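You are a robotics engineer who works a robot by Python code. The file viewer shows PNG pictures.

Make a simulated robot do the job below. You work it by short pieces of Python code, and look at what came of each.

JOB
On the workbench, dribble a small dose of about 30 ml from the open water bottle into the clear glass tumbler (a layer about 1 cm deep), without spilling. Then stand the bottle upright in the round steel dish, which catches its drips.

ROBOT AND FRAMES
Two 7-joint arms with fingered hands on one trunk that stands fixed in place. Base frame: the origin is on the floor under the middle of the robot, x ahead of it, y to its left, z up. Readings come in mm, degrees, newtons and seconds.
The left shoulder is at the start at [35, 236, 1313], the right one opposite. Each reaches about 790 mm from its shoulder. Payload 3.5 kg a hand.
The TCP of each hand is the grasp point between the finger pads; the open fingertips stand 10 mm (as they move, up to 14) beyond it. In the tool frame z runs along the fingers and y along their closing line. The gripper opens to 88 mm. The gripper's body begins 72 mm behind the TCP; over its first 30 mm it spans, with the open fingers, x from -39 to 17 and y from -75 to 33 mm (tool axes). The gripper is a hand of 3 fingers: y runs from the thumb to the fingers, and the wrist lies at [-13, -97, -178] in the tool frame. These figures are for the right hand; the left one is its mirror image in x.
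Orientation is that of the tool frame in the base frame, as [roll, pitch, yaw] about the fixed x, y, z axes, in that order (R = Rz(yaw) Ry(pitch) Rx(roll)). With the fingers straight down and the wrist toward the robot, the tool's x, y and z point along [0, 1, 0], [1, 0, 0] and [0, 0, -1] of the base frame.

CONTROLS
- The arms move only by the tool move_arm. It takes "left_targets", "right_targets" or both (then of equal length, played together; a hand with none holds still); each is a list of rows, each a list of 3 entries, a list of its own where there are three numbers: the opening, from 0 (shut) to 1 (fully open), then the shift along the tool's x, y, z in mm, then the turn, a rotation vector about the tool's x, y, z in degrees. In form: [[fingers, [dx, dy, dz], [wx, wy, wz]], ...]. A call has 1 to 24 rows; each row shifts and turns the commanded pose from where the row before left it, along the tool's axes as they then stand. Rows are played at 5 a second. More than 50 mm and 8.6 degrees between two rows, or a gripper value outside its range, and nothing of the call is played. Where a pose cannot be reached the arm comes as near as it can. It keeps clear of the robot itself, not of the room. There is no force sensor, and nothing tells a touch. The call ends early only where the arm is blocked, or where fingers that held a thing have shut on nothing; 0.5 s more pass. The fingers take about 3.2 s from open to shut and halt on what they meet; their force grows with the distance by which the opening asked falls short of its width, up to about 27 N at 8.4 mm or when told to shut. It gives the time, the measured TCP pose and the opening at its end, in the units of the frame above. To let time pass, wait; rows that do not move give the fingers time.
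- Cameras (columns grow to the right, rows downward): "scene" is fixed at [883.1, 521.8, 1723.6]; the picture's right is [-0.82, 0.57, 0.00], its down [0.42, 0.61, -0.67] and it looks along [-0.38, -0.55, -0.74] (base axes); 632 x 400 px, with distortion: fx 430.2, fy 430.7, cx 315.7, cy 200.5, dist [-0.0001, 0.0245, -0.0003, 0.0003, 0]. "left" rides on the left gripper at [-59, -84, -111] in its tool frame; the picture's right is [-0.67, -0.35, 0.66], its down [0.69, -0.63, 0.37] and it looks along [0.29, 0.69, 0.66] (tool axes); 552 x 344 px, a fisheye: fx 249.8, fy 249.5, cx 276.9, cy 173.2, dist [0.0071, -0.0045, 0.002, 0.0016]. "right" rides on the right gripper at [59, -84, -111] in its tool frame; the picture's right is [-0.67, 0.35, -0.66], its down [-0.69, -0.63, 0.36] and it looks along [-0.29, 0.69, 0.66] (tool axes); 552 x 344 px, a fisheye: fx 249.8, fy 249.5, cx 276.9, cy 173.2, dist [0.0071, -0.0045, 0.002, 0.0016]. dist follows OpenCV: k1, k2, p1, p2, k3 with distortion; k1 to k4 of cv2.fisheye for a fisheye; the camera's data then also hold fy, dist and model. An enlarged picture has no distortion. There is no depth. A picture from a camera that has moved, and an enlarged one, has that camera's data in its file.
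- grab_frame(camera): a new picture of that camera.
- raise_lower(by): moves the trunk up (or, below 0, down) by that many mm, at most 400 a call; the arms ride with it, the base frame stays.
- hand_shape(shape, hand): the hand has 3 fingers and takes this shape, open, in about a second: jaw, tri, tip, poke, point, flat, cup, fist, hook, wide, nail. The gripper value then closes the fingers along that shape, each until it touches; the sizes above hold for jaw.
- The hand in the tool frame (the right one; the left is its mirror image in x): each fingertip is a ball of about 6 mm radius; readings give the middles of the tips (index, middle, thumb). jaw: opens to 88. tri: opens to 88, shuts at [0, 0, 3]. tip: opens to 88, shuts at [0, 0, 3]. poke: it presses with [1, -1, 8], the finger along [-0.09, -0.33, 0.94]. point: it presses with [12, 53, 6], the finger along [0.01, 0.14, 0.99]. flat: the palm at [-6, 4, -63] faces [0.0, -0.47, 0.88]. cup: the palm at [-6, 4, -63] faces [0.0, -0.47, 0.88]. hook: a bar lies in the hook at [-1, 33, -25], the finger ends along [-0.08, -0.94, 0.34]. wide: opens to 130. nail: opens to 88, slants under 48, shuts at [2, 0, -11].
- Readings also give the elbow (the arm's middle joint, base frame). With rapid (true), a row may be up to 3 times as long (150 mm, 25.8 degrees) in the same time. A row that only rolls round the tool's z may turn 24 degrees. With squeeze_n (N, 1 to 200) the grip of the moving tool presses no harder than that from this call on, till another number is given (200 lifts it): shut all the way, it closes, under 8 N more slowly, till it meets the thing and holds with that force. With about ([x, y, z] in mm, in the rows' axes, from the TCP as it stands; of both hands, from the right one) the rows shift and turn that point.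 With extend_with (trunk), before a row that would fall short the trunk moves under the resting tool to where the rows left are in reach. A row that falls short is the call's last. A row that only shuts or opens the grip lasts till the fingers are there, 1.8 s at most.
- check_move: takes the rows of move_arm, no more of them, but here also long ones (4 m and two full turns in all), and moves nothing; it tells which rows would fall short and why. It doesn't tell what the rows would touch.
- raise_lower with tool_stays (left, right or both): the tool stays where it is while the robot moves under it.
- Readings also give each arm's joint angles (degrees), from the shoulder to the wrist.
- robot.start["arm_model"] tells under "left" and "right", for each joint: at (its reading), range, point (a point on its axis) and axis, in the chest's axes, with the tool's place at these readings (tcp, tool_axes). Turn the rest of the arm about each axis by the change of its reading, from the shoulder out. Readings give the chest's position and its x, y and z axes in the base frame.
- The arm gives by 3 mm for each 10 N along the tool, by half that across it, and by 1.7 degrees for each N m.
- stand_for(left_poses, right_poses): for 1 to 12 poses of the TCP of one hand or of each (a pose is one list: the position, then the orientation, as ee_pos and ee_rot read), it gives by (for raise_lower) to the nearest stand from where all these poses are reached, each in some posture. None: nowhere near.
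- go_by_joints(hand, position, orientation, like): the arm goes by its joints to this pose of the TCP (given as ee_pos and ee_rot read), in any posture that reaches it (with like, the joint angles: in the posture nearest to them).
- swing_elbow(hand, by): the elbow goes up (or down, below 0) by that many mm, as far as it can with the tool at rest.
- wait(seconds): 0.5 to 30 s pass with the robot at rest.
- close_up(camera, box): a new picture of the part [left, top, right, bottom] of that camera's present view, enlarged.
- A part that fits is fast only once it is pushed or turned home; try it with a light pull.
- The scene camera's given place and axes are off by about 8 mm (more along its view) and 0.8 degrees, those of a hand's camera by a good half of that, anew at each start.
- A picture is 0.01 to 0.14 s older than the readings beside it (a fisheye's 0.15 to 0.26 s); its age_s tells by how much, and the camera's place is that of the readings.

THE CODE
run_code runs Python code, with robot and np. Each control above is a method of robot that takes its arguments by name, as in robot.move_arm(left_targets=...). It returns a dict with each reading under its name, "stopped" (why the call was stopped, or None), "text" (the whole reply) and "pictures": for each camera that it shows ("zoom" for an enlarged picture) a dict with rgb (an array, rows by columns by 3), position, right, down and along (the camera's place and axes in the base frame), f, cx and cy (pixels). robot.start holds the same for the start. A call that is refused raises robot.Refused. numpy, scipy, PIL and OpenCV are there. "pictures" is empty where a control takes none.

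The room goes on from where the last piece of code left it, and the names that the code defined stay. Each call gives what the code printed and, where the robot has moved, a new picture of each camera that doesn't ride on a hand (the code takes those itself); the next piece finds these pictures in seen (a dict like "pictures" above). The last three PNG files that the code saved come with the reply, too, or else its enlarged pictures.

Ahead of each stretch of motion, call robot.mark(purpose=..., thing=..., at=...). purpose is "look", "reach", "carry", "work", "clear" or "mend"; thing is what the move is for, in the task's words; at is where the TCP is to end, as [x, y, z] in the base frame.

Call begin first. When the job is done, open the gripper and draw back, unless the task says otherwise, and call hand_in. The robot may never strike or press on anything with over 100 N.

Request:
begin()

```text
The code runs in /workdir/runs/start0.
time_s: 0.0
left_ee_pos: [409.3, 226.0, 1272.5]
left_ee_rot: [-180.0, 0.1, 90.0]
left_opening: 87.6
left_shape: jaw
left_fingertips: [[-5.4, 48.8, 3.3], [8.9, 50.4, 2.4], [0.6, -49.4, 0.9]]
left_joint angles: [72.2, 77.5, -38.0, 128.3, 114.9, -113.8, 102.8]
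left_elbow: [198.4, 486.0, 1354.8]
right_ee_pos: [384.9, -123.6, 1274.1]
right_ee_rot: [179.9, -0.1, 90.0]
right_opening: 87.8
right_shape: jaw
right_fingertips: [[5.1, 48.4, 2.1], [-8.7, 50.7, 2.4], [-0.1, -50.8, 1.6]]
right_joint angles: [148.3, 64.3, -122.4, 130.1, 108.4, -63.9, 106.6]
right_elbow: [160.7, -373.5, 1566.1]
trunk travel left (down, up): [-374.0, 81.0]
chest position: [-23.0, -0.2, 1299.2]
chest axes: [[0.9998, -0.0002, -0.0204], [0.0002, 1.0, -0.0005], [0.0204, 0.0005, 0.9998]]
at 0 s; pictures: scene
```

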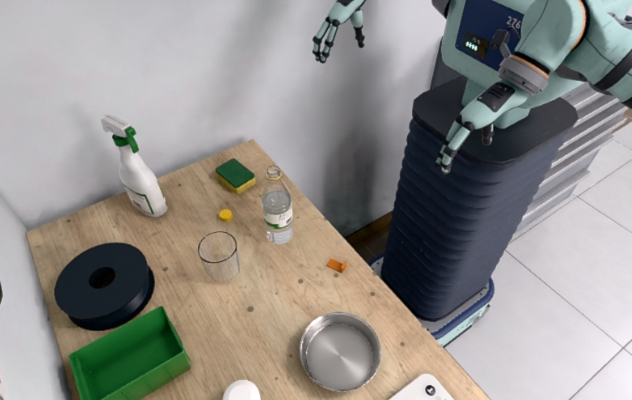

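```python
import cv2, json
from PIL import Image
print({k:(v if k not in('pictures',) else list(v.keys())) for k,v in robot.start.items()})
s=robot.start['pictures']['scene']
print({k:v for k,v in s.items() if k!='rgb'})
z=robot.close_up(camera='scene',box=[180,150,340,300])
print({k:v for k,v in z['pictures']['zoom'].items() if k!='rgb'}, z['pictures']['zoom']['rgb'].shape)
Image.fromarray(z['pictures']['zoom']['rgb']).save('z.png')
L=robot.grab_frame(camera='left');R=robot.grab_frame(camera='right')
for n,p in(('left',L),('right',R)):
    print({k:v for k,v in p['pictures'][n].items() if k!='rgb'})
    Image.fromarray(p['pictures'][n]['rgb']).resize((1104,688),Image.LANCZOS).save(n+'.png')
```

```text
{'stopped': None, 'text': 'time_s: 0.0\nleft_ee_pos: [409.3, 226.0, 1272.5]\nleft_ee_rot: [-180.0, 0.1, 90.0]\nleft_opening: 87.6\nleft_shape: jaw\nleft_fingertips: [[-5.4, 48.8, 3.3], [8.9, 50.4, 2.4], [0.6, -49.4, 0.9]]\nleft_joint angles: [72.2, 77.5, -38.0, 128.3, 114.9, -113.8, 102.8]\nleft_elbow: [198.4, 486.0, 1354.8]\nright_ee_pos: [384.9, -123.6, 1274.1]\nright_ee_rot: [179.9, -0.1, 90.0]\nright_opening: 87.8\nright_shape: jaw\nright_fingertips: [[5.1, 48.4, 2.1], [-8.7, 50.7, 2.4], [-0.1, -50.8, 1.6]]\nright_joint angles: [148.3, 64.3, -122.4, 130.1, 108.4, -63.9, 106.6]\nright_elbow: [160.7, -373.5, 1566.1]\ntrunk travel left (down, up): [-374.0, 81.0]\nchest position: [-23.0, -0.2, 1299.2]\nchest axes: [[0.9998, -0.0002, -0.0204], [0.0002, 1.0, -0.0005], [0.0204, 0.0005, 0.9998]]', 'time_s': 0.0, 'left_ee_pos': [409.3, 226.0, 1272.5], 'left_ee_rot': [-180.0, 0.1, 90.0], 'left_opening': 87.6, 'left_shape': 'jaw', 'left_fingertips': [[-5.4, 48.8, 3.3], [8.9, 50.4, 2.4], [0.6, -49.4, 0.9]], 'left_joint angles': [72.2, 77.5, -38.0, 128.3, 114.9, -113.8, 102.8], 'left_elbow':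 [198.4, 486.0, 1354.8], 'right_ee_pos': [384.9, -123.6, 1274.1], 'right_ee_rot': [179.9, -0.1, 90.0], 'right_opening': 87.8, 'right_shape': 'jaw', 'right_fingertips': [[5.1, 48.4, 2.1], [-8.7, 50.7, 2.4], [-0.1, -50.8, 1.6]], 'right_joint angles': [148.3, 64.3, -122.4, 130.1, 108.4, -63.9, 106.6], 'right_elbow': [160.7, -373.5, 1566.1], 'trunk travel left (down, up)': [-374.0, 81.0], 'chest position': [-23.0, -0.2, 1299.2], 'chest axes': [[0.9998, -0.0002, -0.0204], [0.0002, 1.0, -0.0005], [0.0204, 0.0005, 0.9998]], 'pictures': ['scene', 'right', 'left'], 'arm_model': {'left': {'at': [72.16, 77.49, -37.96, 128.26, 114.93, -113.8, 102.75], 'range': [[-66.0, 170.0], [-23.0, 147.0], [-147.0, 147.0], [2.0, 144.0], [-164.0, 164.0], [-164.0, 164.0], [-172.0, 172.0]], 'point': [[37.8, 172.3, 1.3], [56.7, 235.6, 14.5], [99.3, 314.6, 24.7], [220.3, 485.6, 62.2], [271.5, 414.2, 100.6], [329.2, 237.9, 159.0], [363.2, 237.9, 115.8]], 'axis': [[0.0005, -0.9552, -0.296], [0.3048, -0.2818, 0.9098], [-0.4714, -0.8746, -0.113], [0.465, -0.1377, -0.8746], [-0.2965, 0.9066, -0.3004], [-0.9731, 0.1904, -0.1299], [-0.6189, 0.0, 0.7855]], 'slides': [False, False, False, False, False, False, False], 'tcp': [429.9, 225.2, -16.7], 'tool_axes': [[-0.0007, 1.0, -0.0006], [0.9998, 0.0007, 0.0215], [0.0215, -0.0006, -0.9998]]}, 'right': {'at': [148.33, 64.26, -122.44, 130.13, 108.43, -63.93, 106.55], 'range': [[-66.0, 170.0], [-23.0, 147.0], [-147.0, 147.0], [2.0, 144.0], [-164.0, 164.0], [-164.0, 164.0], [-172.0, 172.0]], 'point': [[37.8, -173.7, 1.1], [48.2, -230.2, 36.3], [80.4, -278.0, 105.9], [178.0, -371.5, 270.2], [234.0, -296.9, 247.5], [305.5, -138.4, 160.7], [339.5, -138.3, 117.5]], 'axis': [[-0.0005, -0.9555, 0.295], [0.8519, -0.1549, -0.5003], [0.3563, -0.5286, 0.7705], [-0.5131, 0.5785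, 0.6342], [0.3674, 0.8157, -0.4468], [0.9615, 0.2466, 0.1213], [0.6189, 0.0016, -0.7855]], 'slides': [False, False, False, False, False, False, False], 'tcp': [406.2, -125.3, -15.0], 'tool_axes': [[-0.0001, 1.0, 0.002], [0.9998, 0.0001, 0.0216], [0.0216, 0.002, -0.9998]]}}}
{'position': array([ 883.1,  521.8, 1723.6]), 'right': array([-0.8214,  0.5704,  0.    ]), 'down': array([ 0.4229,  0.609 , -0.671 ]), 'along': array([-0.3827, -0.5511, -0.7415]), 'f': 430.2, 'cx': 315.7, 'cy': 200.5, 'fy': 430.7, 'dist': array([-0.0001,  0.0245, -0.0003,  0.0003,  0.    ]), 'model': 'radial', 'age_s': 0.034}
{'position': array([ 883.1,  521.8, 1723.6]), 'right': array([-0.8214,  0.5704,  0.    ]), 'down': array([ 0.4229,  0.609 , -0.671 ]), 'along': array([-0.3827, -0.5511, -0.7415]), 'f': 1136.4, 'cx': 463.0, 'cy': 133.2, 'age_s': 0.034} (396, 632, 3)
{'position': array([ 325.7,  166.6, 1383.8]), 'right': array([-0.35  , -0.6711, -0.6536]), 'down': array([-0.6297,  0.6851, -0.3663]), 'along': array([ 0.6936,  0.2834, -0.6623]), 'f': 249.8, 'cx': 276.9, 'cy': 173.2, 'fy': 249.5, 'dist': array([ 0.0071, -0.0045,  0.002 ,  0.0016]), 'model': 'fisheye', 'age_s': 0.219}
{'position': array([ 301.2,  -64.5, 1384.6]), 'right': array([ 0.3494, -0.6703,  0.6547]), 'down': array([-0.6299, -0.6853, -0.3656]), 'along': array([ 0.6936, -0.2846, -0.6617]), 'f': 249.8, 'cx': 276.9, 'cy': 173.2, 'fy': 249.5, 'dist': array([ 0.0071, -0.0045,  0.002 ,  0.0016]), 'model': 'fisheye', 'age_s': 0.165}
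at 0 s; pictures: z.png, left.png, right.png
```

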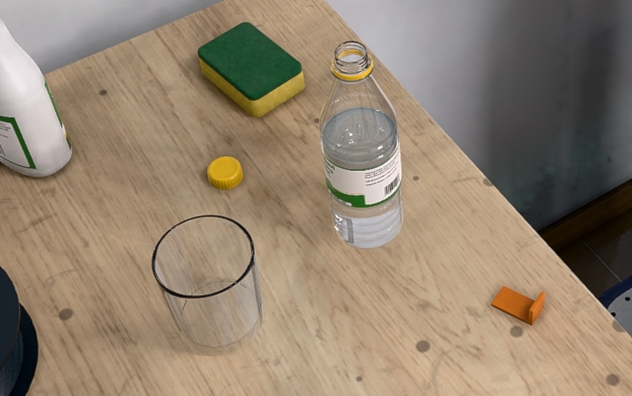

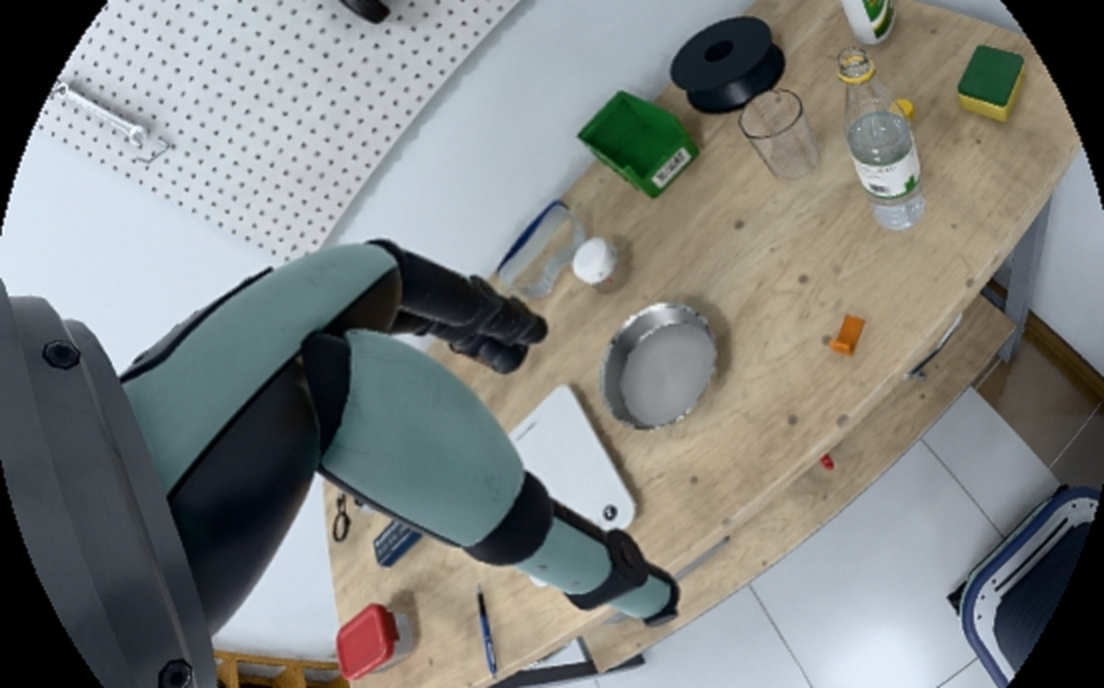

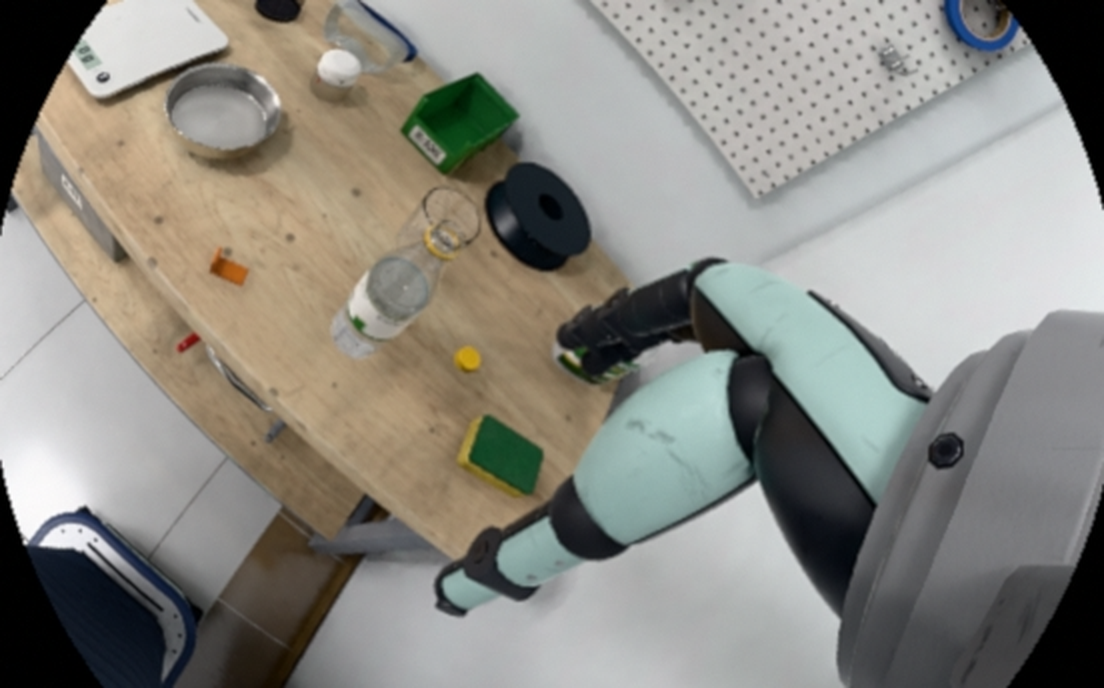

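```python
from scipy.spatial.transform import Rotation as Rot
from scipy.optimize import least_squares
def axes(c):
    M=np.array([c['right'],c['down'],c['along']],float)
    u,_,vt=np.linalg.svd(M); return u@vt
def ray(c,u,v):
    fy=c.get('fy',c['f']); K=np.array([[c['f'],0,c['cx']],[0,fy,c['cy']],[0,0,1]])
    p=np.array([[[u,v]]],float)
    if c.get('model')=='fisheye': q=cv2.fisheye.undistortPoints(p,K,np.array(c['dist'],float))[0,0]
    elif 'dist' in c: q=cv2.undistortPoints(p,K,np.array(c['dist'],float))[0,0]
    else: q=[(u-c['cx'])/c['f'],(v-c['cy'])/fy]
    d=np.array([q[0],q[1],1])@axes(c); return np.array(c['position'],float),d/np.linalg.norm(d)
def proj(c,P):
    P=np.atleast_2d(np.array(P,float)); Q=(P-c['position'])@axes(c).T
    fy=c.get('fy',c['f']); K=np.array([[c['f'],0,c['cx']],[0,fy,c['cy']],[0,0,1]])
    if c.get('model')=='fisheye': return cv2.fisheye.projectPoints(Q[None],np.zeros(3),np.zeros(3),K,np.array(c['dist'],float))[0].reshape(-1,2)
    return cv2.projectPoints(Q,np.zeros(3),np.zeros(3),K,np.array(c.get('dist',np.zeros(5)),float))[0].reshape(-1,2)
def tri(*rs):
    A=np.zeros((3,3));b=np.zeros(3)
    for o,d in rs:
        M=np.eye(3)-np.outer(d,d);A+=M;b+=M@o
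    p=np.linalg.solve(A,b); return p,[round(float(np.linalg.norm(np.cross(p-o,d))),1) for o,d in rs]
def onz(r,z):
    o,d=r; return o+d*(z-o[2])/d[2]
def zoom(cam,box,name=None,sc=1.6):
    p=robot.close_up(camera=cam,box=[int(b) for b in box])['pictures']['zoom']
    if name:
        im=Image.fromarray(p['rgb']); im.resize((int(im.width*sc),int(im.height*sc)),Image.LANCZOS).save(name) if sc!=1 else im.save(name)
    return p
S0=robot.start['pictures']['scene'];L0=L['pictures']['left'];R0=R['pictures']['right']
zs=zoom('scene',[185,160,305,290],'zs.png',2)
zl=zoom('left',[355,15,485,125],'zl.png',2)
zr=zoom('right',[150,85,260,190],'zr.png',2)
for z in (zs,zl,zr): print({k:v for k,v in z.items() if k!='rgb'}, z['rgb'].shape)
```

```text
{'position': array([ 883.1,  521.8, 1723.6]), 'right': array([-0.8214,  0.5704,  0.    ]), 'down': array([ 0.4229,  0.609 , -0.671 ]), 'along': array([-0.3827, -0.5511, -0.7415]), 'f': 1310.9, 'cx': 531.4, 'cy': 123.1, 'age_s': 0.034} (396, 632, 3)
{'position': array([ 325.7,  166.6, 1383.8]), 'right': array([-0.35  , -0.6711, -0.6536]), 'down': array([-0.6297,  0.6851, -0.3663]), 'along': array([ 0.6936,  0.2834, -0.6623]), 'f': 537.5, 'cx': -176.1, 'cy': 607.1, 'age_s': 0.219} (552, 552, 3)
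{'position': array([ 301.2,  -64.5, 1384.6]), 'right': array([ 0.3494, -0.6703,  0.6547]), 'down': array([-0.6299, -0.6853, -0.3656]), 'along': array([ 0.6936, -0.2846, -0.6617]), 'f': 1071.9, 'cx': 624.7, 'cy': 453.8, 'age_s': 0.165} (552, 552, 3)
at 0 s; pictures: zs.png, zl.png, zr.png
```

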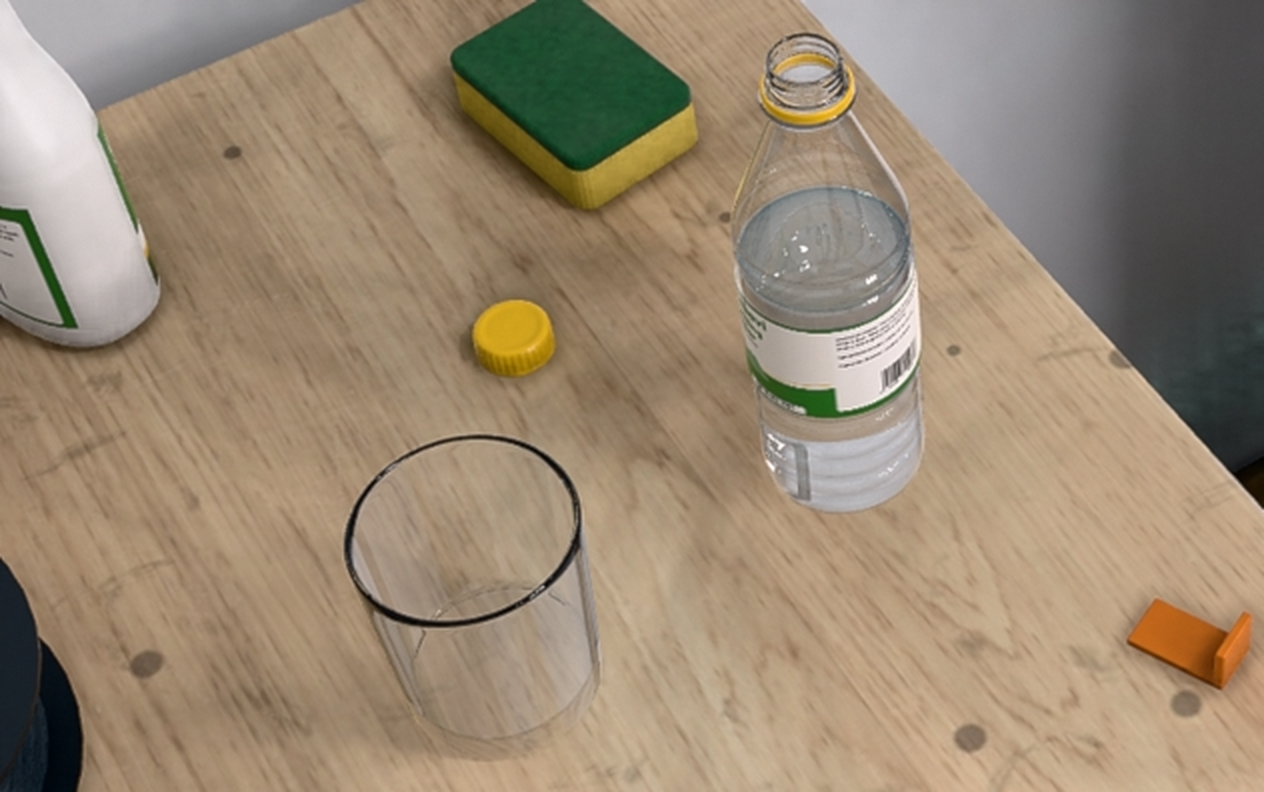

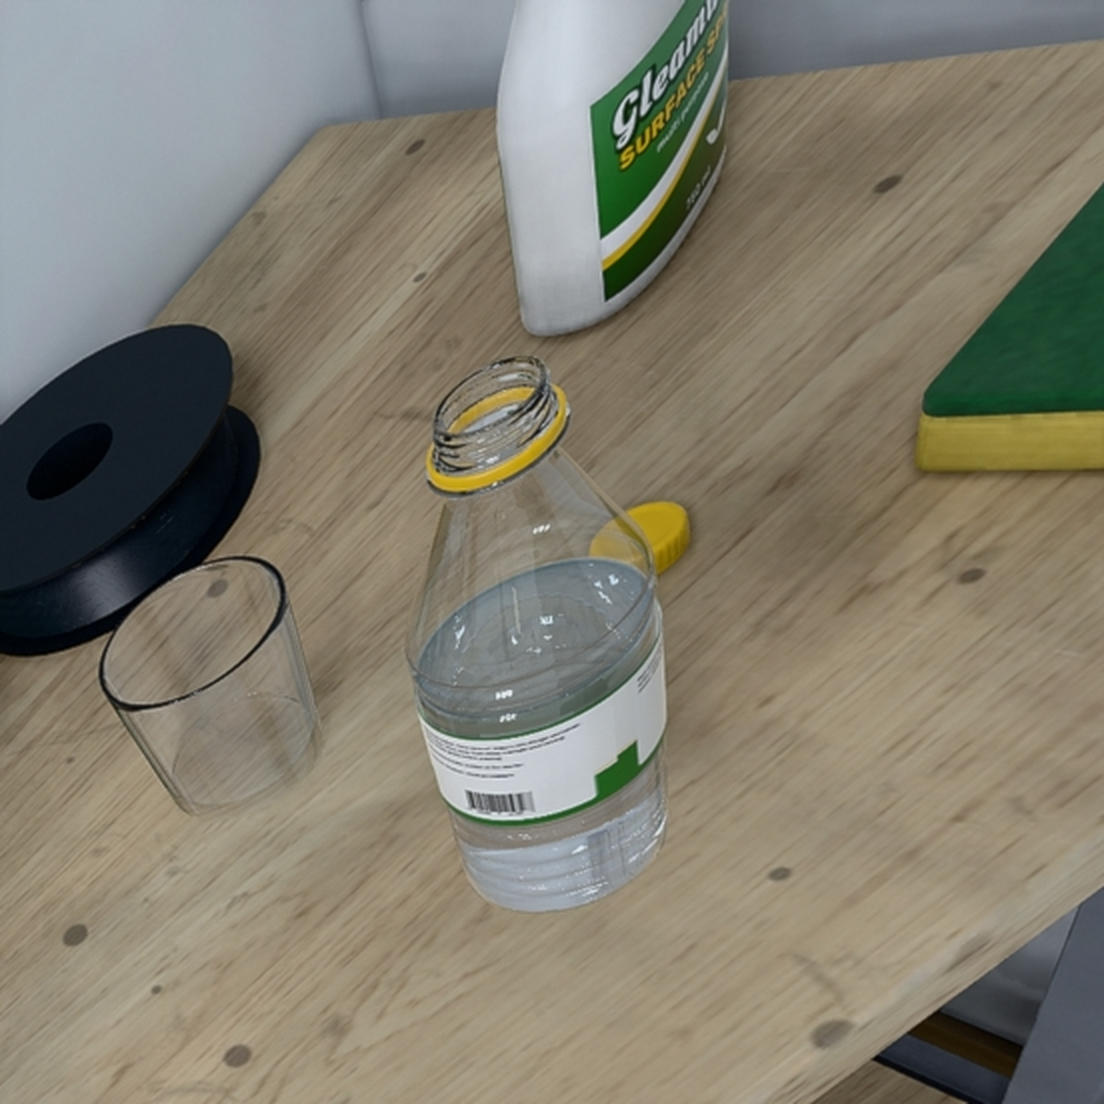

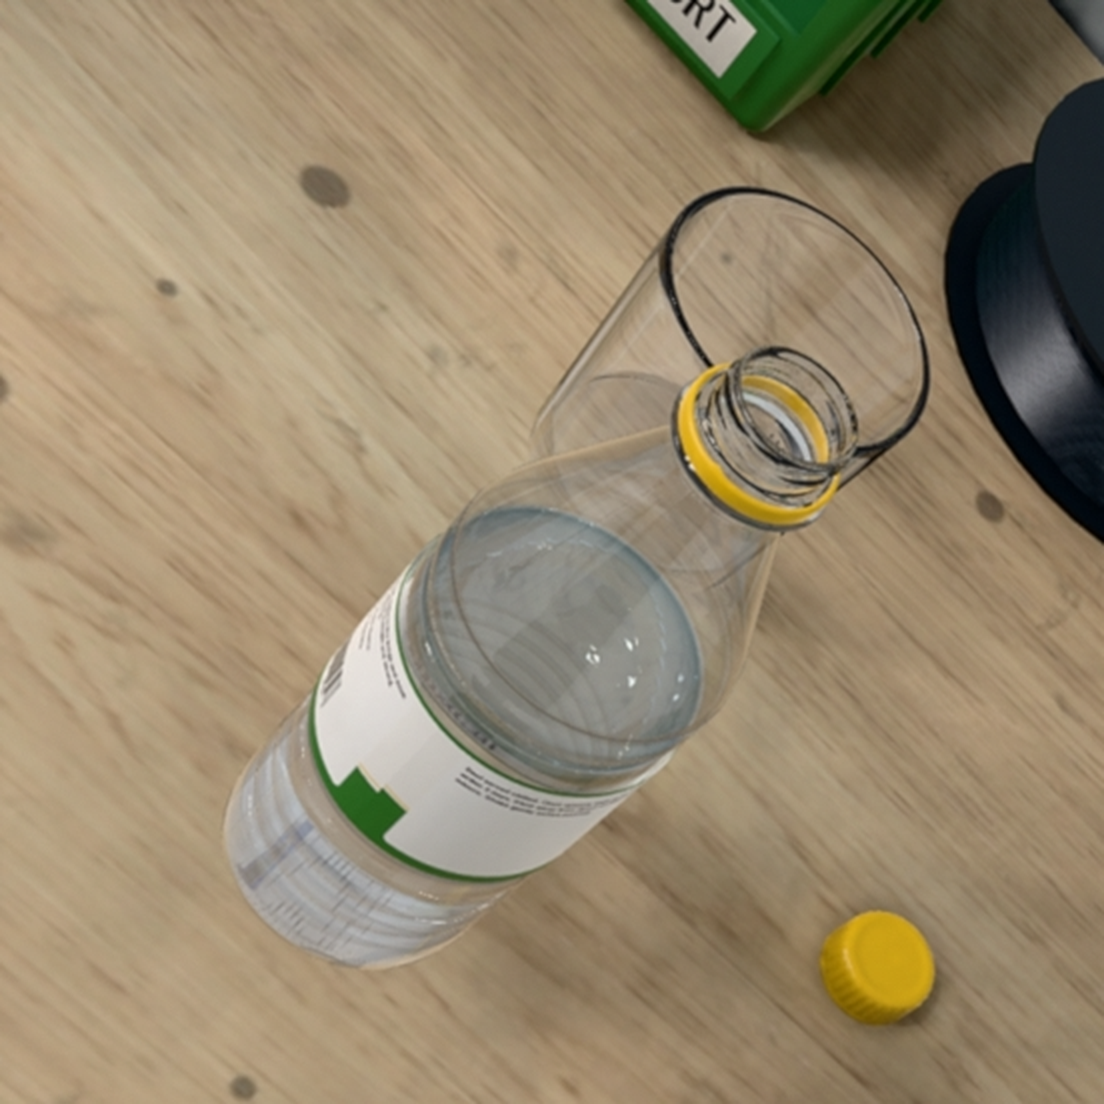

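```python
zs2=zoom('scene',[230,250,450,400],'zs2.png',2)
zl2=zoom('left',[285,95,445,255],'zl2.png',2)
zr2=zoom('right',[55,20,190,155],'zr2.png',2)
def r2(c,u,v,sc=2): return ray(c,(u+.5)/sc-.5,(v+.5)/sc-.5)
print('B',tri(r2(zs,147,663),r2(zl,216,588),r2(zr,990,506)))
print('D',tri(r2(zs,954,350),r2(zl,779,874),r2(zr,243,1087)))
print('A',tri(r2(zs,232,152),r2(zl,888,184)))
print('C',tri(r2(zs,970,738),r2(zl,237,1055)))
print('F',tri(r2(zr,324,186),r2(zl,75,935)))
print('mouth',tri(r2(zs,804,58),r2(zl,493,396),r2(zr,793,408)))
print('rim',tri(r2(zs,464,530),r2(zl,195,633),r2(zr,795,322)))
```

```text
B (array([ 856.21528218, -117.38553821,  899.83242124]), [3.4, 2.8, 1.1])
D (array([528.91850802, -76.19944335, 902.72132112]), [7.7, 5.9, 2.4])
A (array([ 725.51168748, -344.11193849,  904.88046243]), [3.6, 3.6])
C (array([622.78526989,  78.80145901, 896.39086713]), [6.4, 6.4])
F (array([742.04761595,  73.16237591, 904.94785568]), [0.0, 0.0])
mouth (array([ 590.65157793,  -57.01755257, 1114.75123513]), [4.9, 4.8, 0.8])
rim (array([747.99764731, -40.04255695, 988.61061033]), [4.7, 5.3, 1.0])
at 0 s; pictures: zs2.png, zl2.png, zr2.png
```

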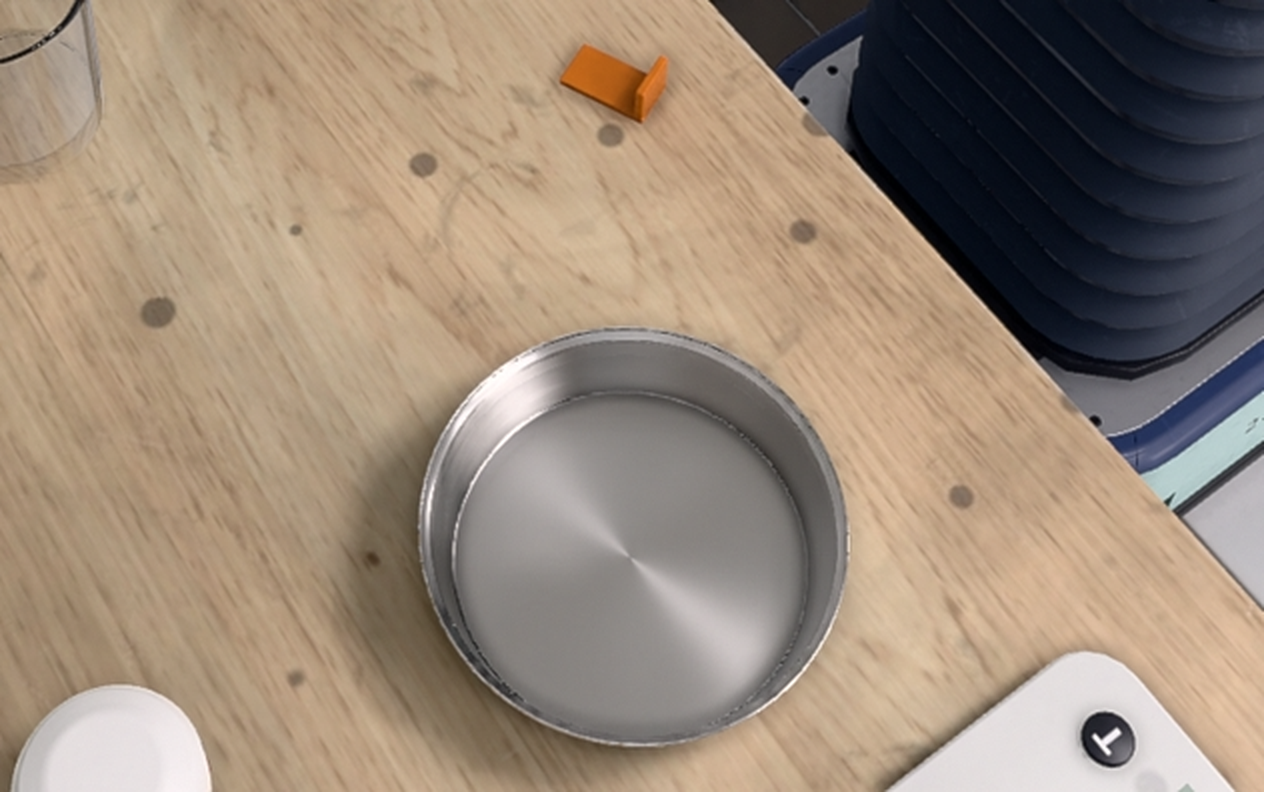

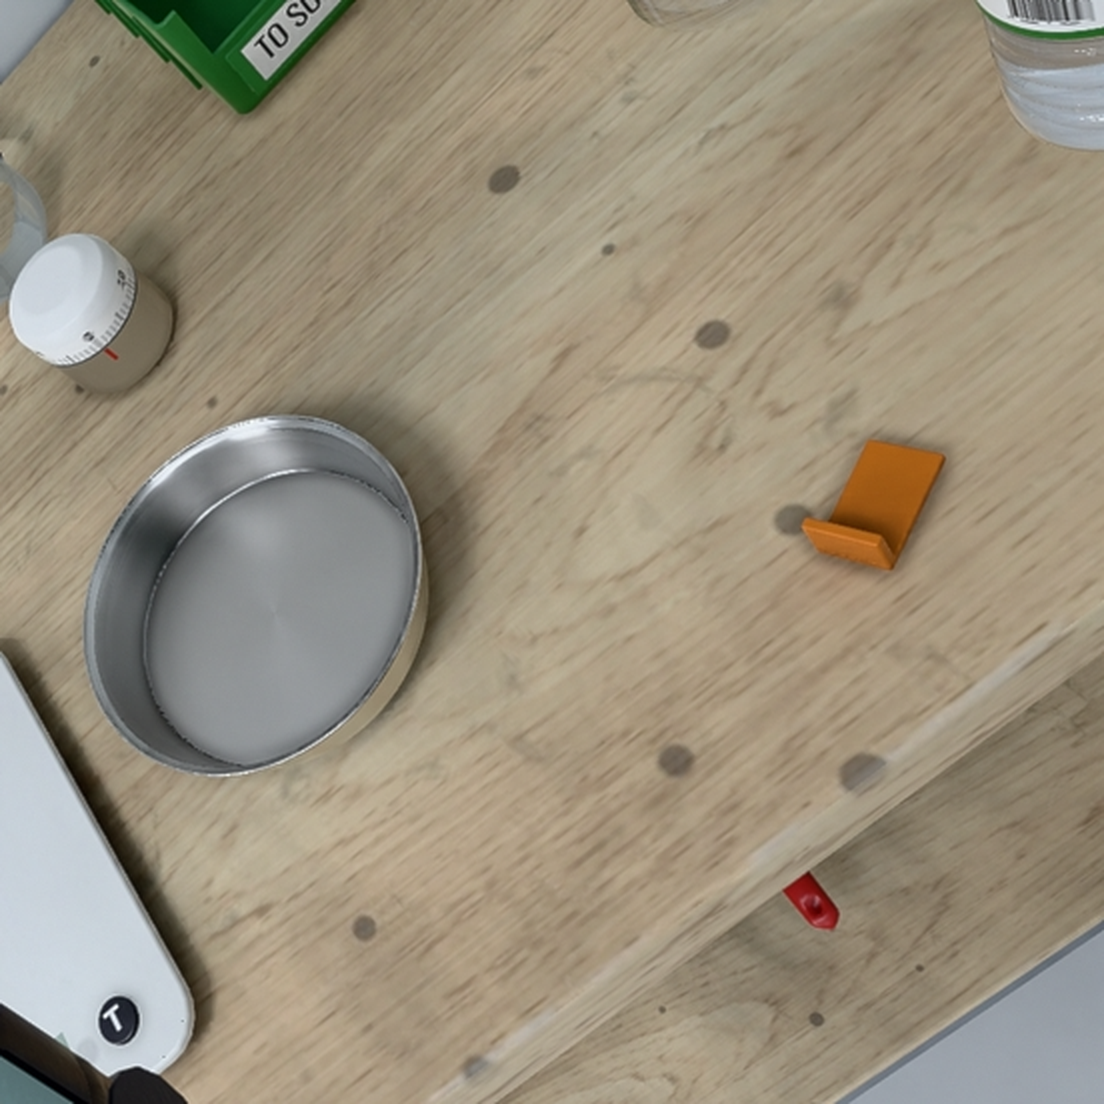

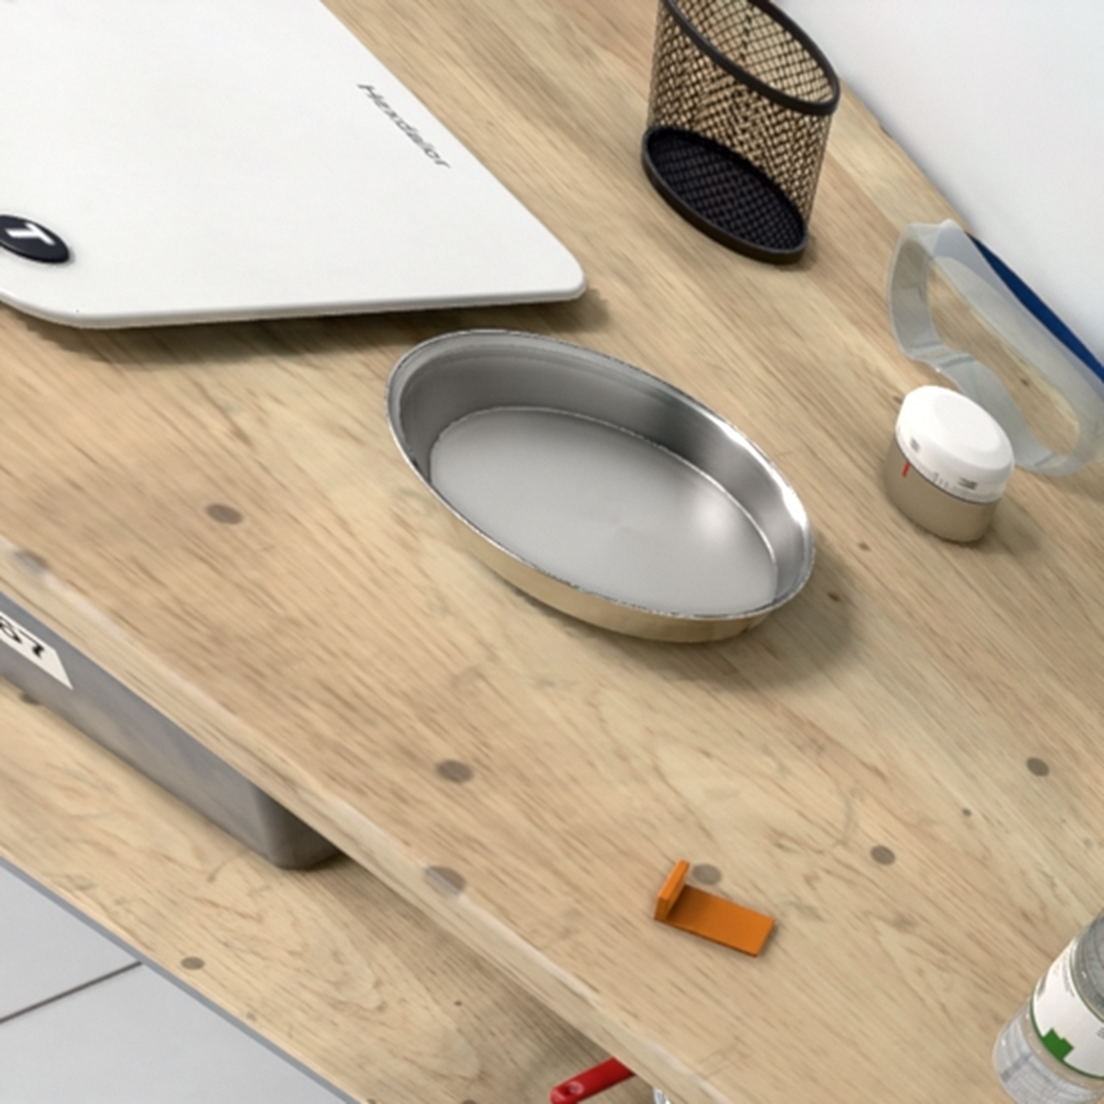

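```python
st=robot.start
def pose(r,h): return np.array(r[h+'_ee_pos'],float),Rot.from_euler('xyz',r[h+'_ee_rot'],degrees=True).as_matrix()
def tips(r,h):
    p,Rm=pose(r,h); return p+np.array(r[h+'_fingertips'])@Rm.T
def draw(c,pts,name,sc=2,rad=None,lines=()):
    im=cv2.resize(np.ascontiguousarray(c['rgb']),None,fx=sc,fy=sc,interpolation=cv2.INTER_CUBIC)
    if pts is not None and len(pts):
        for P,(u,v) in zip(np.atleast_2d(pts),proj(c,pts)):
            r=3 if rad is None else rad*c['f']/((P-c['position'])@c['along'])*sc
            cv2.circle(im,(int(round((u+.5)*sc-.5)),int(round((v+.5)*sc-.5))),int(r),(255,0,0),1)
    for ln in lines:
        q=(proj(c,ln)+.5)*sc-.5
        cv2.polylines(im,[np.round(q*16).astype(np.int32)],False,(255,0,0),1,cv2.LINE_AA,4)
    Image.fromarray(im).save(name)
zs3=zoom('scene',[290,0,395,70]); draw(zs3,tips(st,'right'),'a.png',rad=6)
zs4=zoom('scene',[415,115,520,181]); draw(zs4,tips(st,'left'),'b.png',rad=6)
```

```text
at 0 s; pictures: a.png, b.png
```

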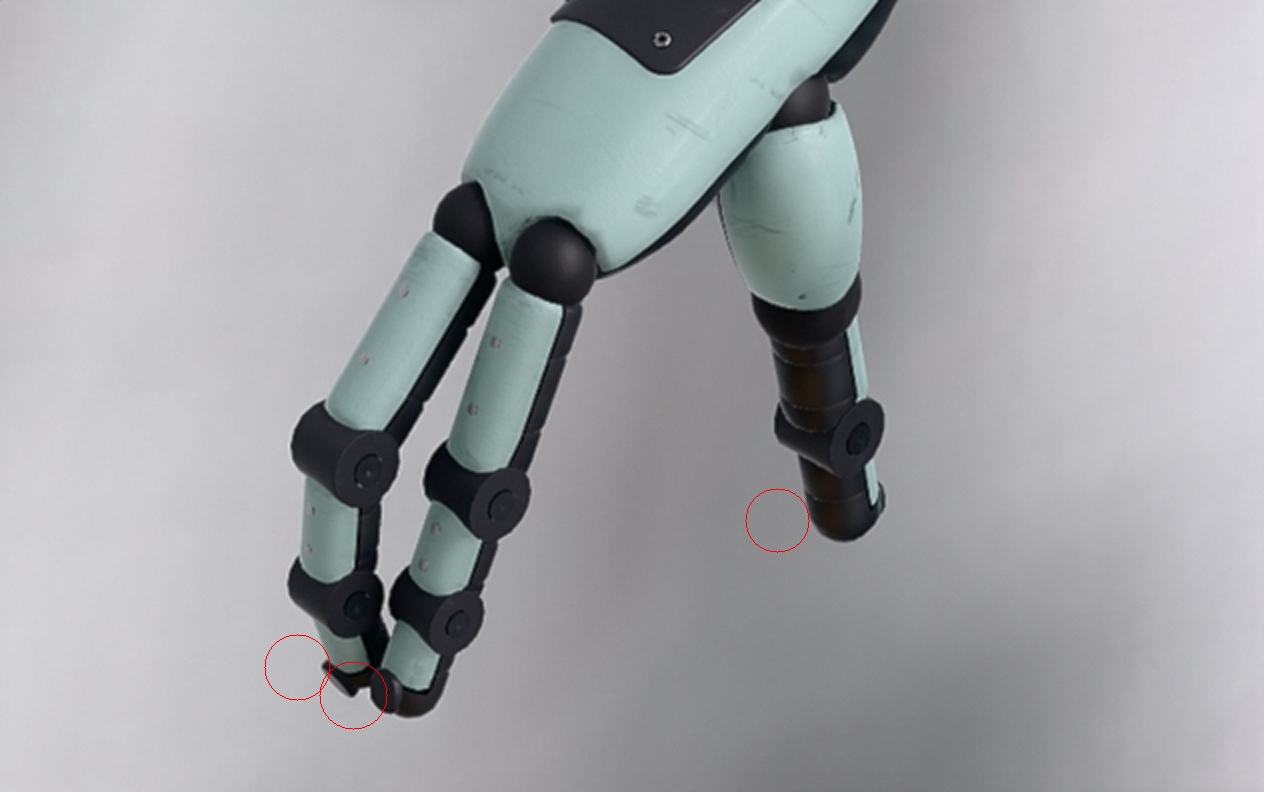

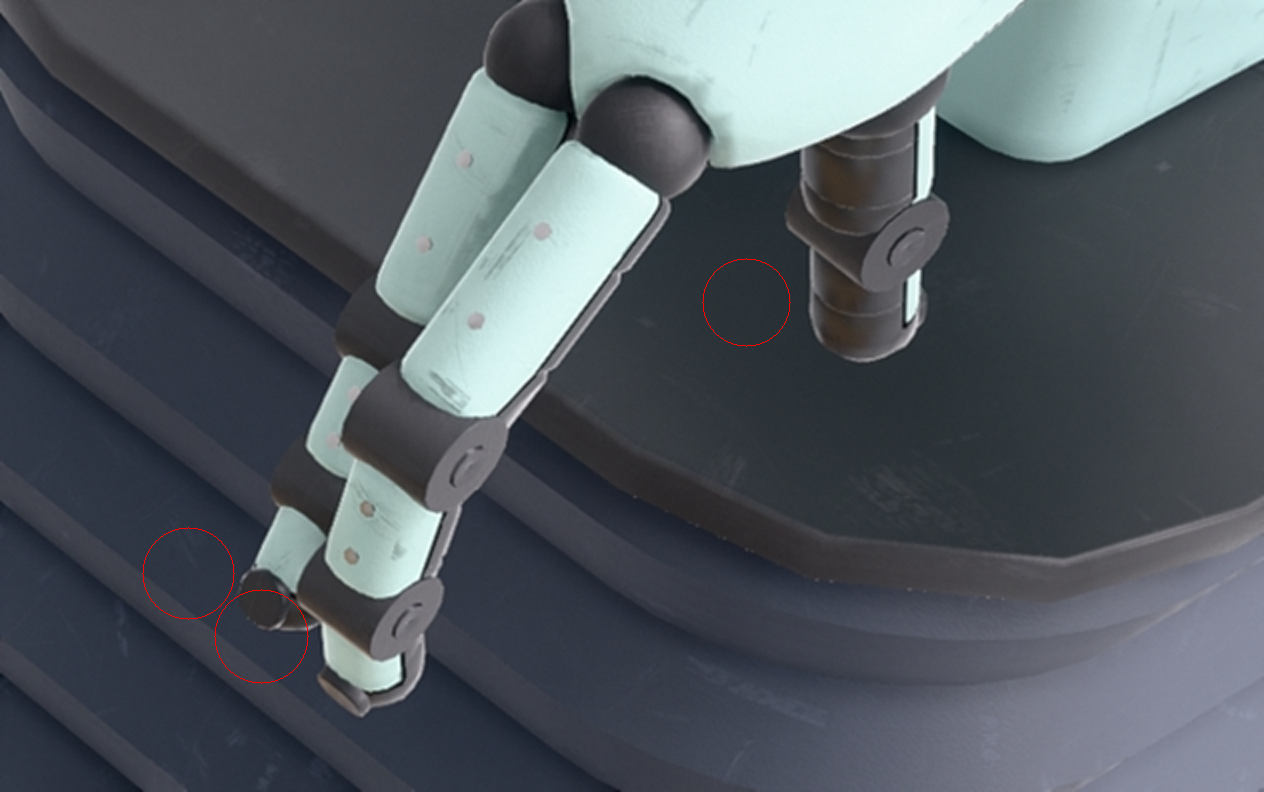

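```python
zr3=zoom('right',[205,140,345,320]); draw(zr3,tips(st,'right'),'a.png',rad=6)
zl3=zoom('left',[207,140,347,320]); draw(zl3,tips(st,'left'),'b.png',rad=6)
```

```text
at 0 s; pictures: a.png, b.png
```

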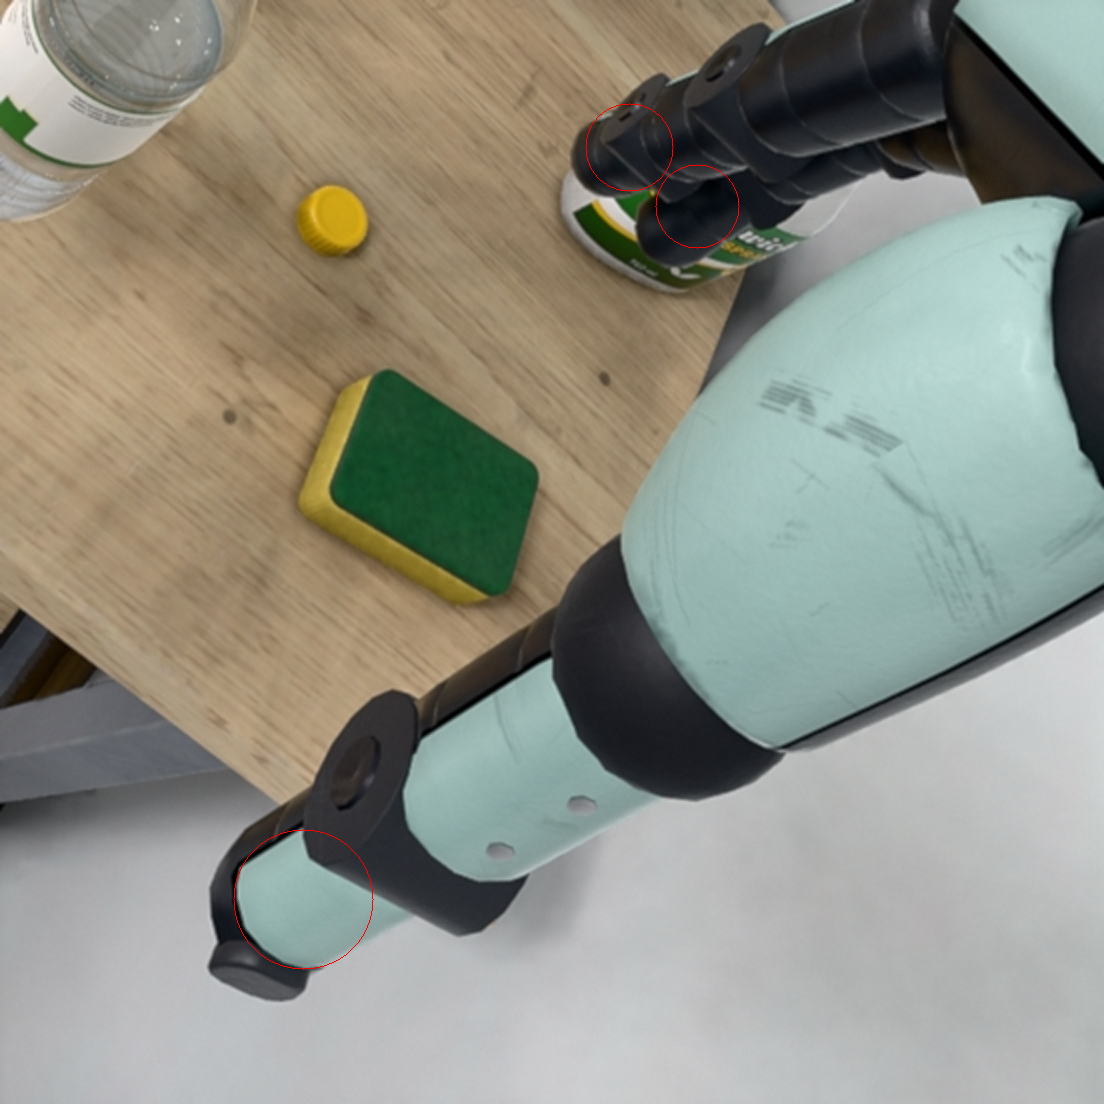

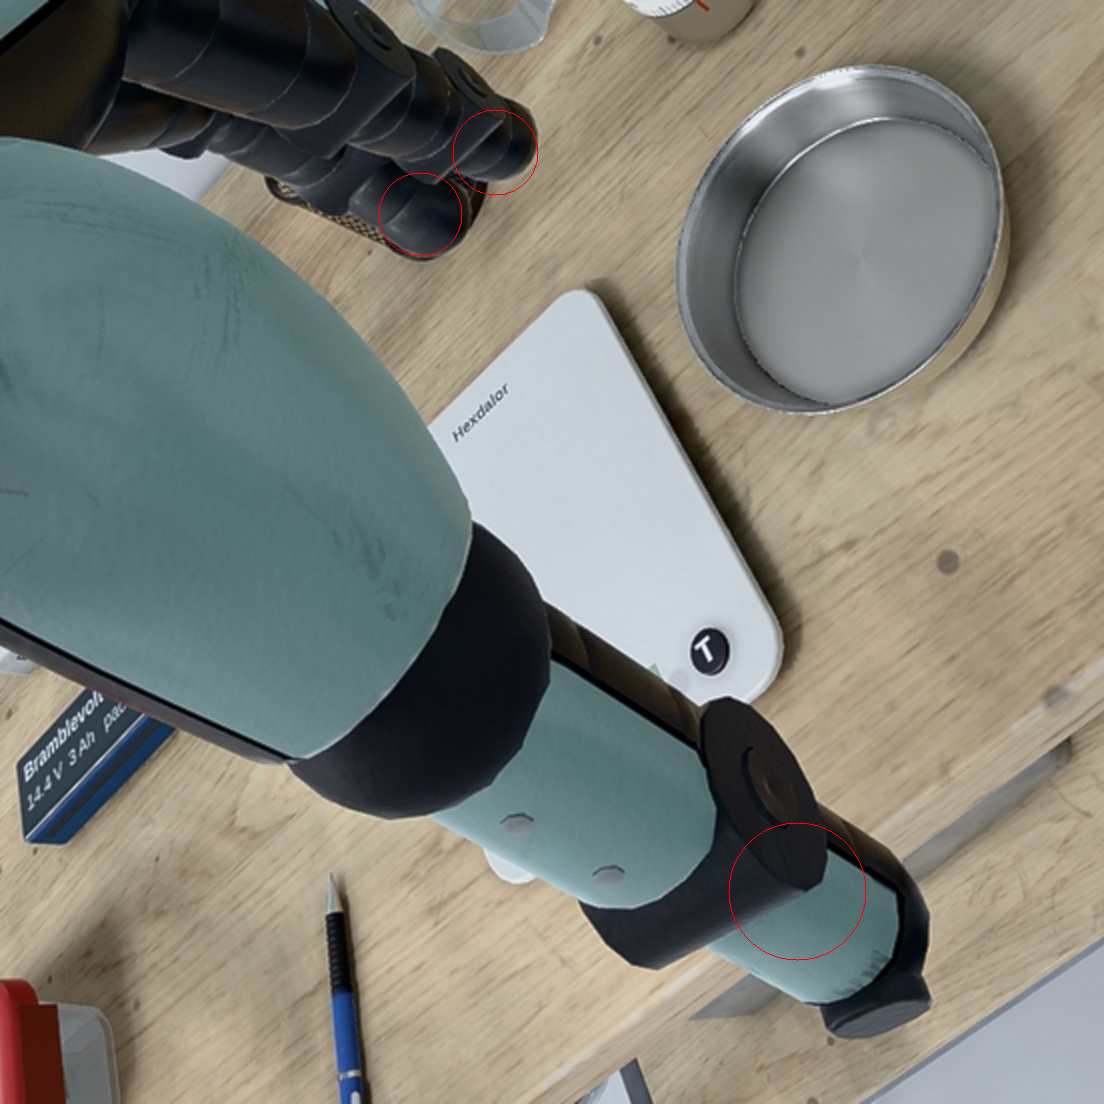

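```python
def tag(c,n): c=dict(c); c['cam']=n; return c
for c in (zs,zs2,zs3,zs4,S0): c['cam']='scene'
for c in (zl,zl2,zl3,L0): c['cam']='left'
for c in (zr,zr2,zr3,R0): c['cam']='right'
CAL={n:np.zeros(6) for n in('scene','left','right')}
def cor(c,cal=None):
    x=(cal or CAL)[c['cam']]; A=axes(c); d=dict(c)
    d['position']=np.array(c['position'])+x[:3]@A
    B=Rot.from_rotvec(np.radians(x[3:])).as_matrix().T@A
    d['right'],d['down'],d['along']=B; return d
tab={'A':[(zs,232,152),(zl,888,184),(zr3,604,378)],
'B':[(zs,147,663),(zl,216,588),(zr,990,506)],
'C':[(zs,970,738),(zl,237,1055),(zs2,423,164),(zl2,712,334),(zr2,883,854)],
'D':[(zs,954,350),(zl,779,874),(zr,243,1087)],
'E':[(zs,726,217),(zl,971,575),(zr3,230,416)],
'F':[(zl,75,935),(zr,324,186),(zs2,158,312),(zl2,504,179),(zr2,1038,766)],
'G':[(zl,156,989),(zr,167,287),(zs2,295.5,230),(zl2,608,249),(zr2,967,812)],
'I':[(zs2,803,232),(zl2,676,760),(zr2,455,770)],
'J':[(zs2,961,496),(zl2,364,928),(zr2,225,514),(zl3,948,562)],
'K':[(zs2,296,678),(zl2,212,402),(zr2,864,546),(zl3,800,51)],
}
free={'T':[(zs2,1108,739),(zl2,118,1019),(zr2,29,239),(zl3,709,650)],
'dishc':[(zs2,631,559),(zl2,274,617),(zl3,864,260),(zr2,616,526)],
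'mouth':[(zs,804,58),(zl,493,396),(zr,793,408)]}
nom=np.array([[5,49,2],[-9,50,3],[0,-50,1]],float)
def ntips(r,h):
    p,Rm=pose(r,h); t=nom*([1,1,1] if h=='right' else [-1,1,1]); return p+t@Rm.T
TR=ntips(st,'right');TL=ntips(st,'left')
known=[(TR[0],zs3,410,683),(TR[1],zs3,354,657),(TR[2],zs3,843,507),(TL[0],zs4,293,582),(TL[1],zs4,372,655),(TL[2],zs4,863,309),
(TR[0],zr3,612,153),(TR[1],zr3,675,226),(TR[2],zr3,280,905),(TL[0],zl3,497,141),(TL[1],zl3,425,214),(TL[2],zl3,855,940)]
def BA():
    global CAL,ZT,PT
    tk=list(tab);fk=list(free)
    x0=np.r_[np.zeros(18),900,np.concatenate([onz(r2(*tab[k][0]),900)[:2] for k in tk]),np.concatenate([tri(*[r2(*o) for o in free[k]])[0] for k in fk])]
    def un(x):
        cal={'scene':x[:6],'left':x[6:12],'right':x[12:18]}
        P={k:np.r_[x[19+2*i:21+2*i],x[18]] for i,k in enumerate(tk)}
        o=19+2*len(tk); P.update({k:x[o+3*i:o+3*i+3] for i,k in enumerate(fk)}); return cal,P
    def e(c,u,v,P,cal):
        cc=cor(c,cal);o,d=r2(cc,u,v); return np.cross(P-o,d)
    def f(x):
        cal,P=un(x); r=[x[:3]/[6,6,10],x[3:6]/.6,x[6:9]/3.5,x[9:12]/.4,x[12:15]/3.5,x[15:18]/.4]
        for D in(tab,free):
            for k,obs in D.items():
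                for c,u,v in obs: r.append(e(c,u,v,P[k],cal)/(.5 if k in tab else 1.))
        for Pk,c,u,v in known: r.append(e(c,u,v,Pk,cal)/1.0)
        return np.concatenate(r)
    s=least_squares(f,x0); CAL,PT=un(s.x); ZT=s.x[18]
    cov=np.linalg.inv(s.jac.T@s.jac)
    print('cost',s.cost,'ZT',ZT,np.sqrt(cov[18,18]), np.sqrt(np.diag(cov))[-3:]); print(CAL); print(PT)
    return s
np.set_printoptions(precision=2,suppress=True,linewidth=160)
s=BA(); print(np.linalg.norm(s.fun[18:].reshape(-1,3),axis=1))
```

```text
cost 19.675918870372637 ZT 902.6700148240557 1.5296397705475229 [1.03 1.01 1.16]
{'scene': array([-3.41, -0.52, 18.33,  0.19, -0.36, -0.32]), 'left': array([-1.59,  2.09,  7.37,  0.43, -0.  ,  0.28]), 'right': array([ 2.8 , -1.82, -1.95, -0.02, -0.07, -0.11])}
{'A': array([ 729.08, -346.31,  902.67]), 'B': array([ 856.31, -117.23,  902.67]), 'C': array([625.34,  77.49, 902.67]), 'D': array([532.74, -77.48, 902.67]), 'E': array([ 572.54, -193.18,  902.67]), 'F': array([746.85,  74.92, 902.67]), 'G': array([683.91,  73.93, 902.67]), 'I': array([516.41, 189.6 , 902.67]), 'J': array([538.3 , 308.03, 902.67]), 'K': array([774.53, 226.26, 902.67]), 'T': array([562.8 , 403.74, 921.76]), 'dishc': array([655.44, 262.02, 913.23]), 'mouth': array([ 595.67,  -57.75, 1113.52])}
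[0.96 1.07 0.94 1.33 2.72 1.75 0.58 0.54 0.49 0.2  0.53 0.43 0.21 0.42 0.37 0.48 0.46 0.39 0.24 0.38 0.5  0.74 0.13 0.31 0.47 0.2  0.15 0.29 0.42 0.29 0.21
 0.41 0.48 0.25 0.43 0.48 0.65 0.88 0.09 0.17 0.34 0.22 0.48 0.76 0.73 0.39 0.22 0.39 0.51 0.12 0.85 0.25 0.32 0.38 0.23 0.63 0.22 0.68 0.28 0.71 0.91]
at 0 s; pictures: none, as the robot has not moved
```

```python
def circ(c,r,n=72,ax=None):
    t=np.linspace(0,2*np.pi,n+1); c=np.array(c,float)
    if ax is None: e1,e2=np.eye(3)[:2]
    else:
        ax=np.array(ax,float)/np.linalg.norm(ax); e1=np.cross(ax,[1,0.3,0.1]);e1/=np.linalg.norm(e1);e2=np.cross(ax,e1)
    return c+r*(np.outer(np.cos(t),e1)+np.outer(np.sin(t),e2))
def fitc(obs,x0,fix={}):
    rs=[r2(cor(c),u,v) for c,pts in obs for u,v in pts]
    def f(x):
        x=x.copy()
        pen=[(x[i]-v)*100 for i,v in fix.items()]
        return [np.linalg.norm(onz(r,x[2])[:2]-x[:2])-x[3] for r in rs]+pen
    s=least_squares(f,x0); return s.x,np.abs(s.fun).max().round(2)
print('rim',fitc([(zs,[(348,545),(480,437),(578,520),(440,624),(388,468),(545,585)]),(zl,[(103,675),(240,559),(285,595),(135,706),(200,690),(160,587)]),(zr,[(665,265),(745,190),(927,375),(870,255),(885,445),(690,335)])],[750,-40,990,40]))
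print('mouth',fitc([(zs,[(767,60),(804,33),(841,58),(804,84)]),(zl,[(435,420),(525,356),(550,375),(460,436)]),(zr,[(727,380),(775,347),(858,430),(820,472)])],[595,-57,1113,13]))
print('water',fitc([(zs,[(738,252),(825,187),(909,243),(825,312)]),(zl,[(416,675),(590,559),(653,595),(490,713)]),(zr,[(520,507),(703,680),(640,556),(432,580),(610,765)])],[595,-57,1030,31]))
print('dishrim',fitc([(zs2,[(419,530),(630,327),(850,540),(640,746),(490,377),(785,688),(785,390),(490,688)]),(zl2,[(85,630),(285,415),(423,560),(220,775),(170,460)]),(zr2,[(386,400),(490,330),(815,550),(700,618),(520,560),(700,402)])],[655,262,940,70]))
print('dishfloor',fitc([(zs2,[(453,560),(625,392),(807,565),(510,432),(750,440)]),(zl2,[(146,640),(305,470),(200,518),(190,745),(380,495)]),(zr2,[(430,465),(520,407),(776,575),(680,458)])],[655,262,910,60]))
zb=zoom('scene',[235,160,325,250],'a.png',2)
zt=zoom('scene',[185,225,255,288],'b.png',2)
```

```text
rim (array([750.3 , -39.57, 992.98,  38.65]), np.float64(0.83))
mouth (array([ 595.81,  -57.79, 1113.5 ,   12.52]), np.float64(1.22))
water (array([ 596.58,  -57.64, 1021.48,   29.93]), np.float64(1.12))
dishrim (array([655.87, 261.18, 943.72,  74.5 ]), np.float64(0.88))
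dishfloor (array([655.74, 261.22, 915.08,  62.97]), np.float64(0.78))
at 0 s; pictures: a.png, b.png
```

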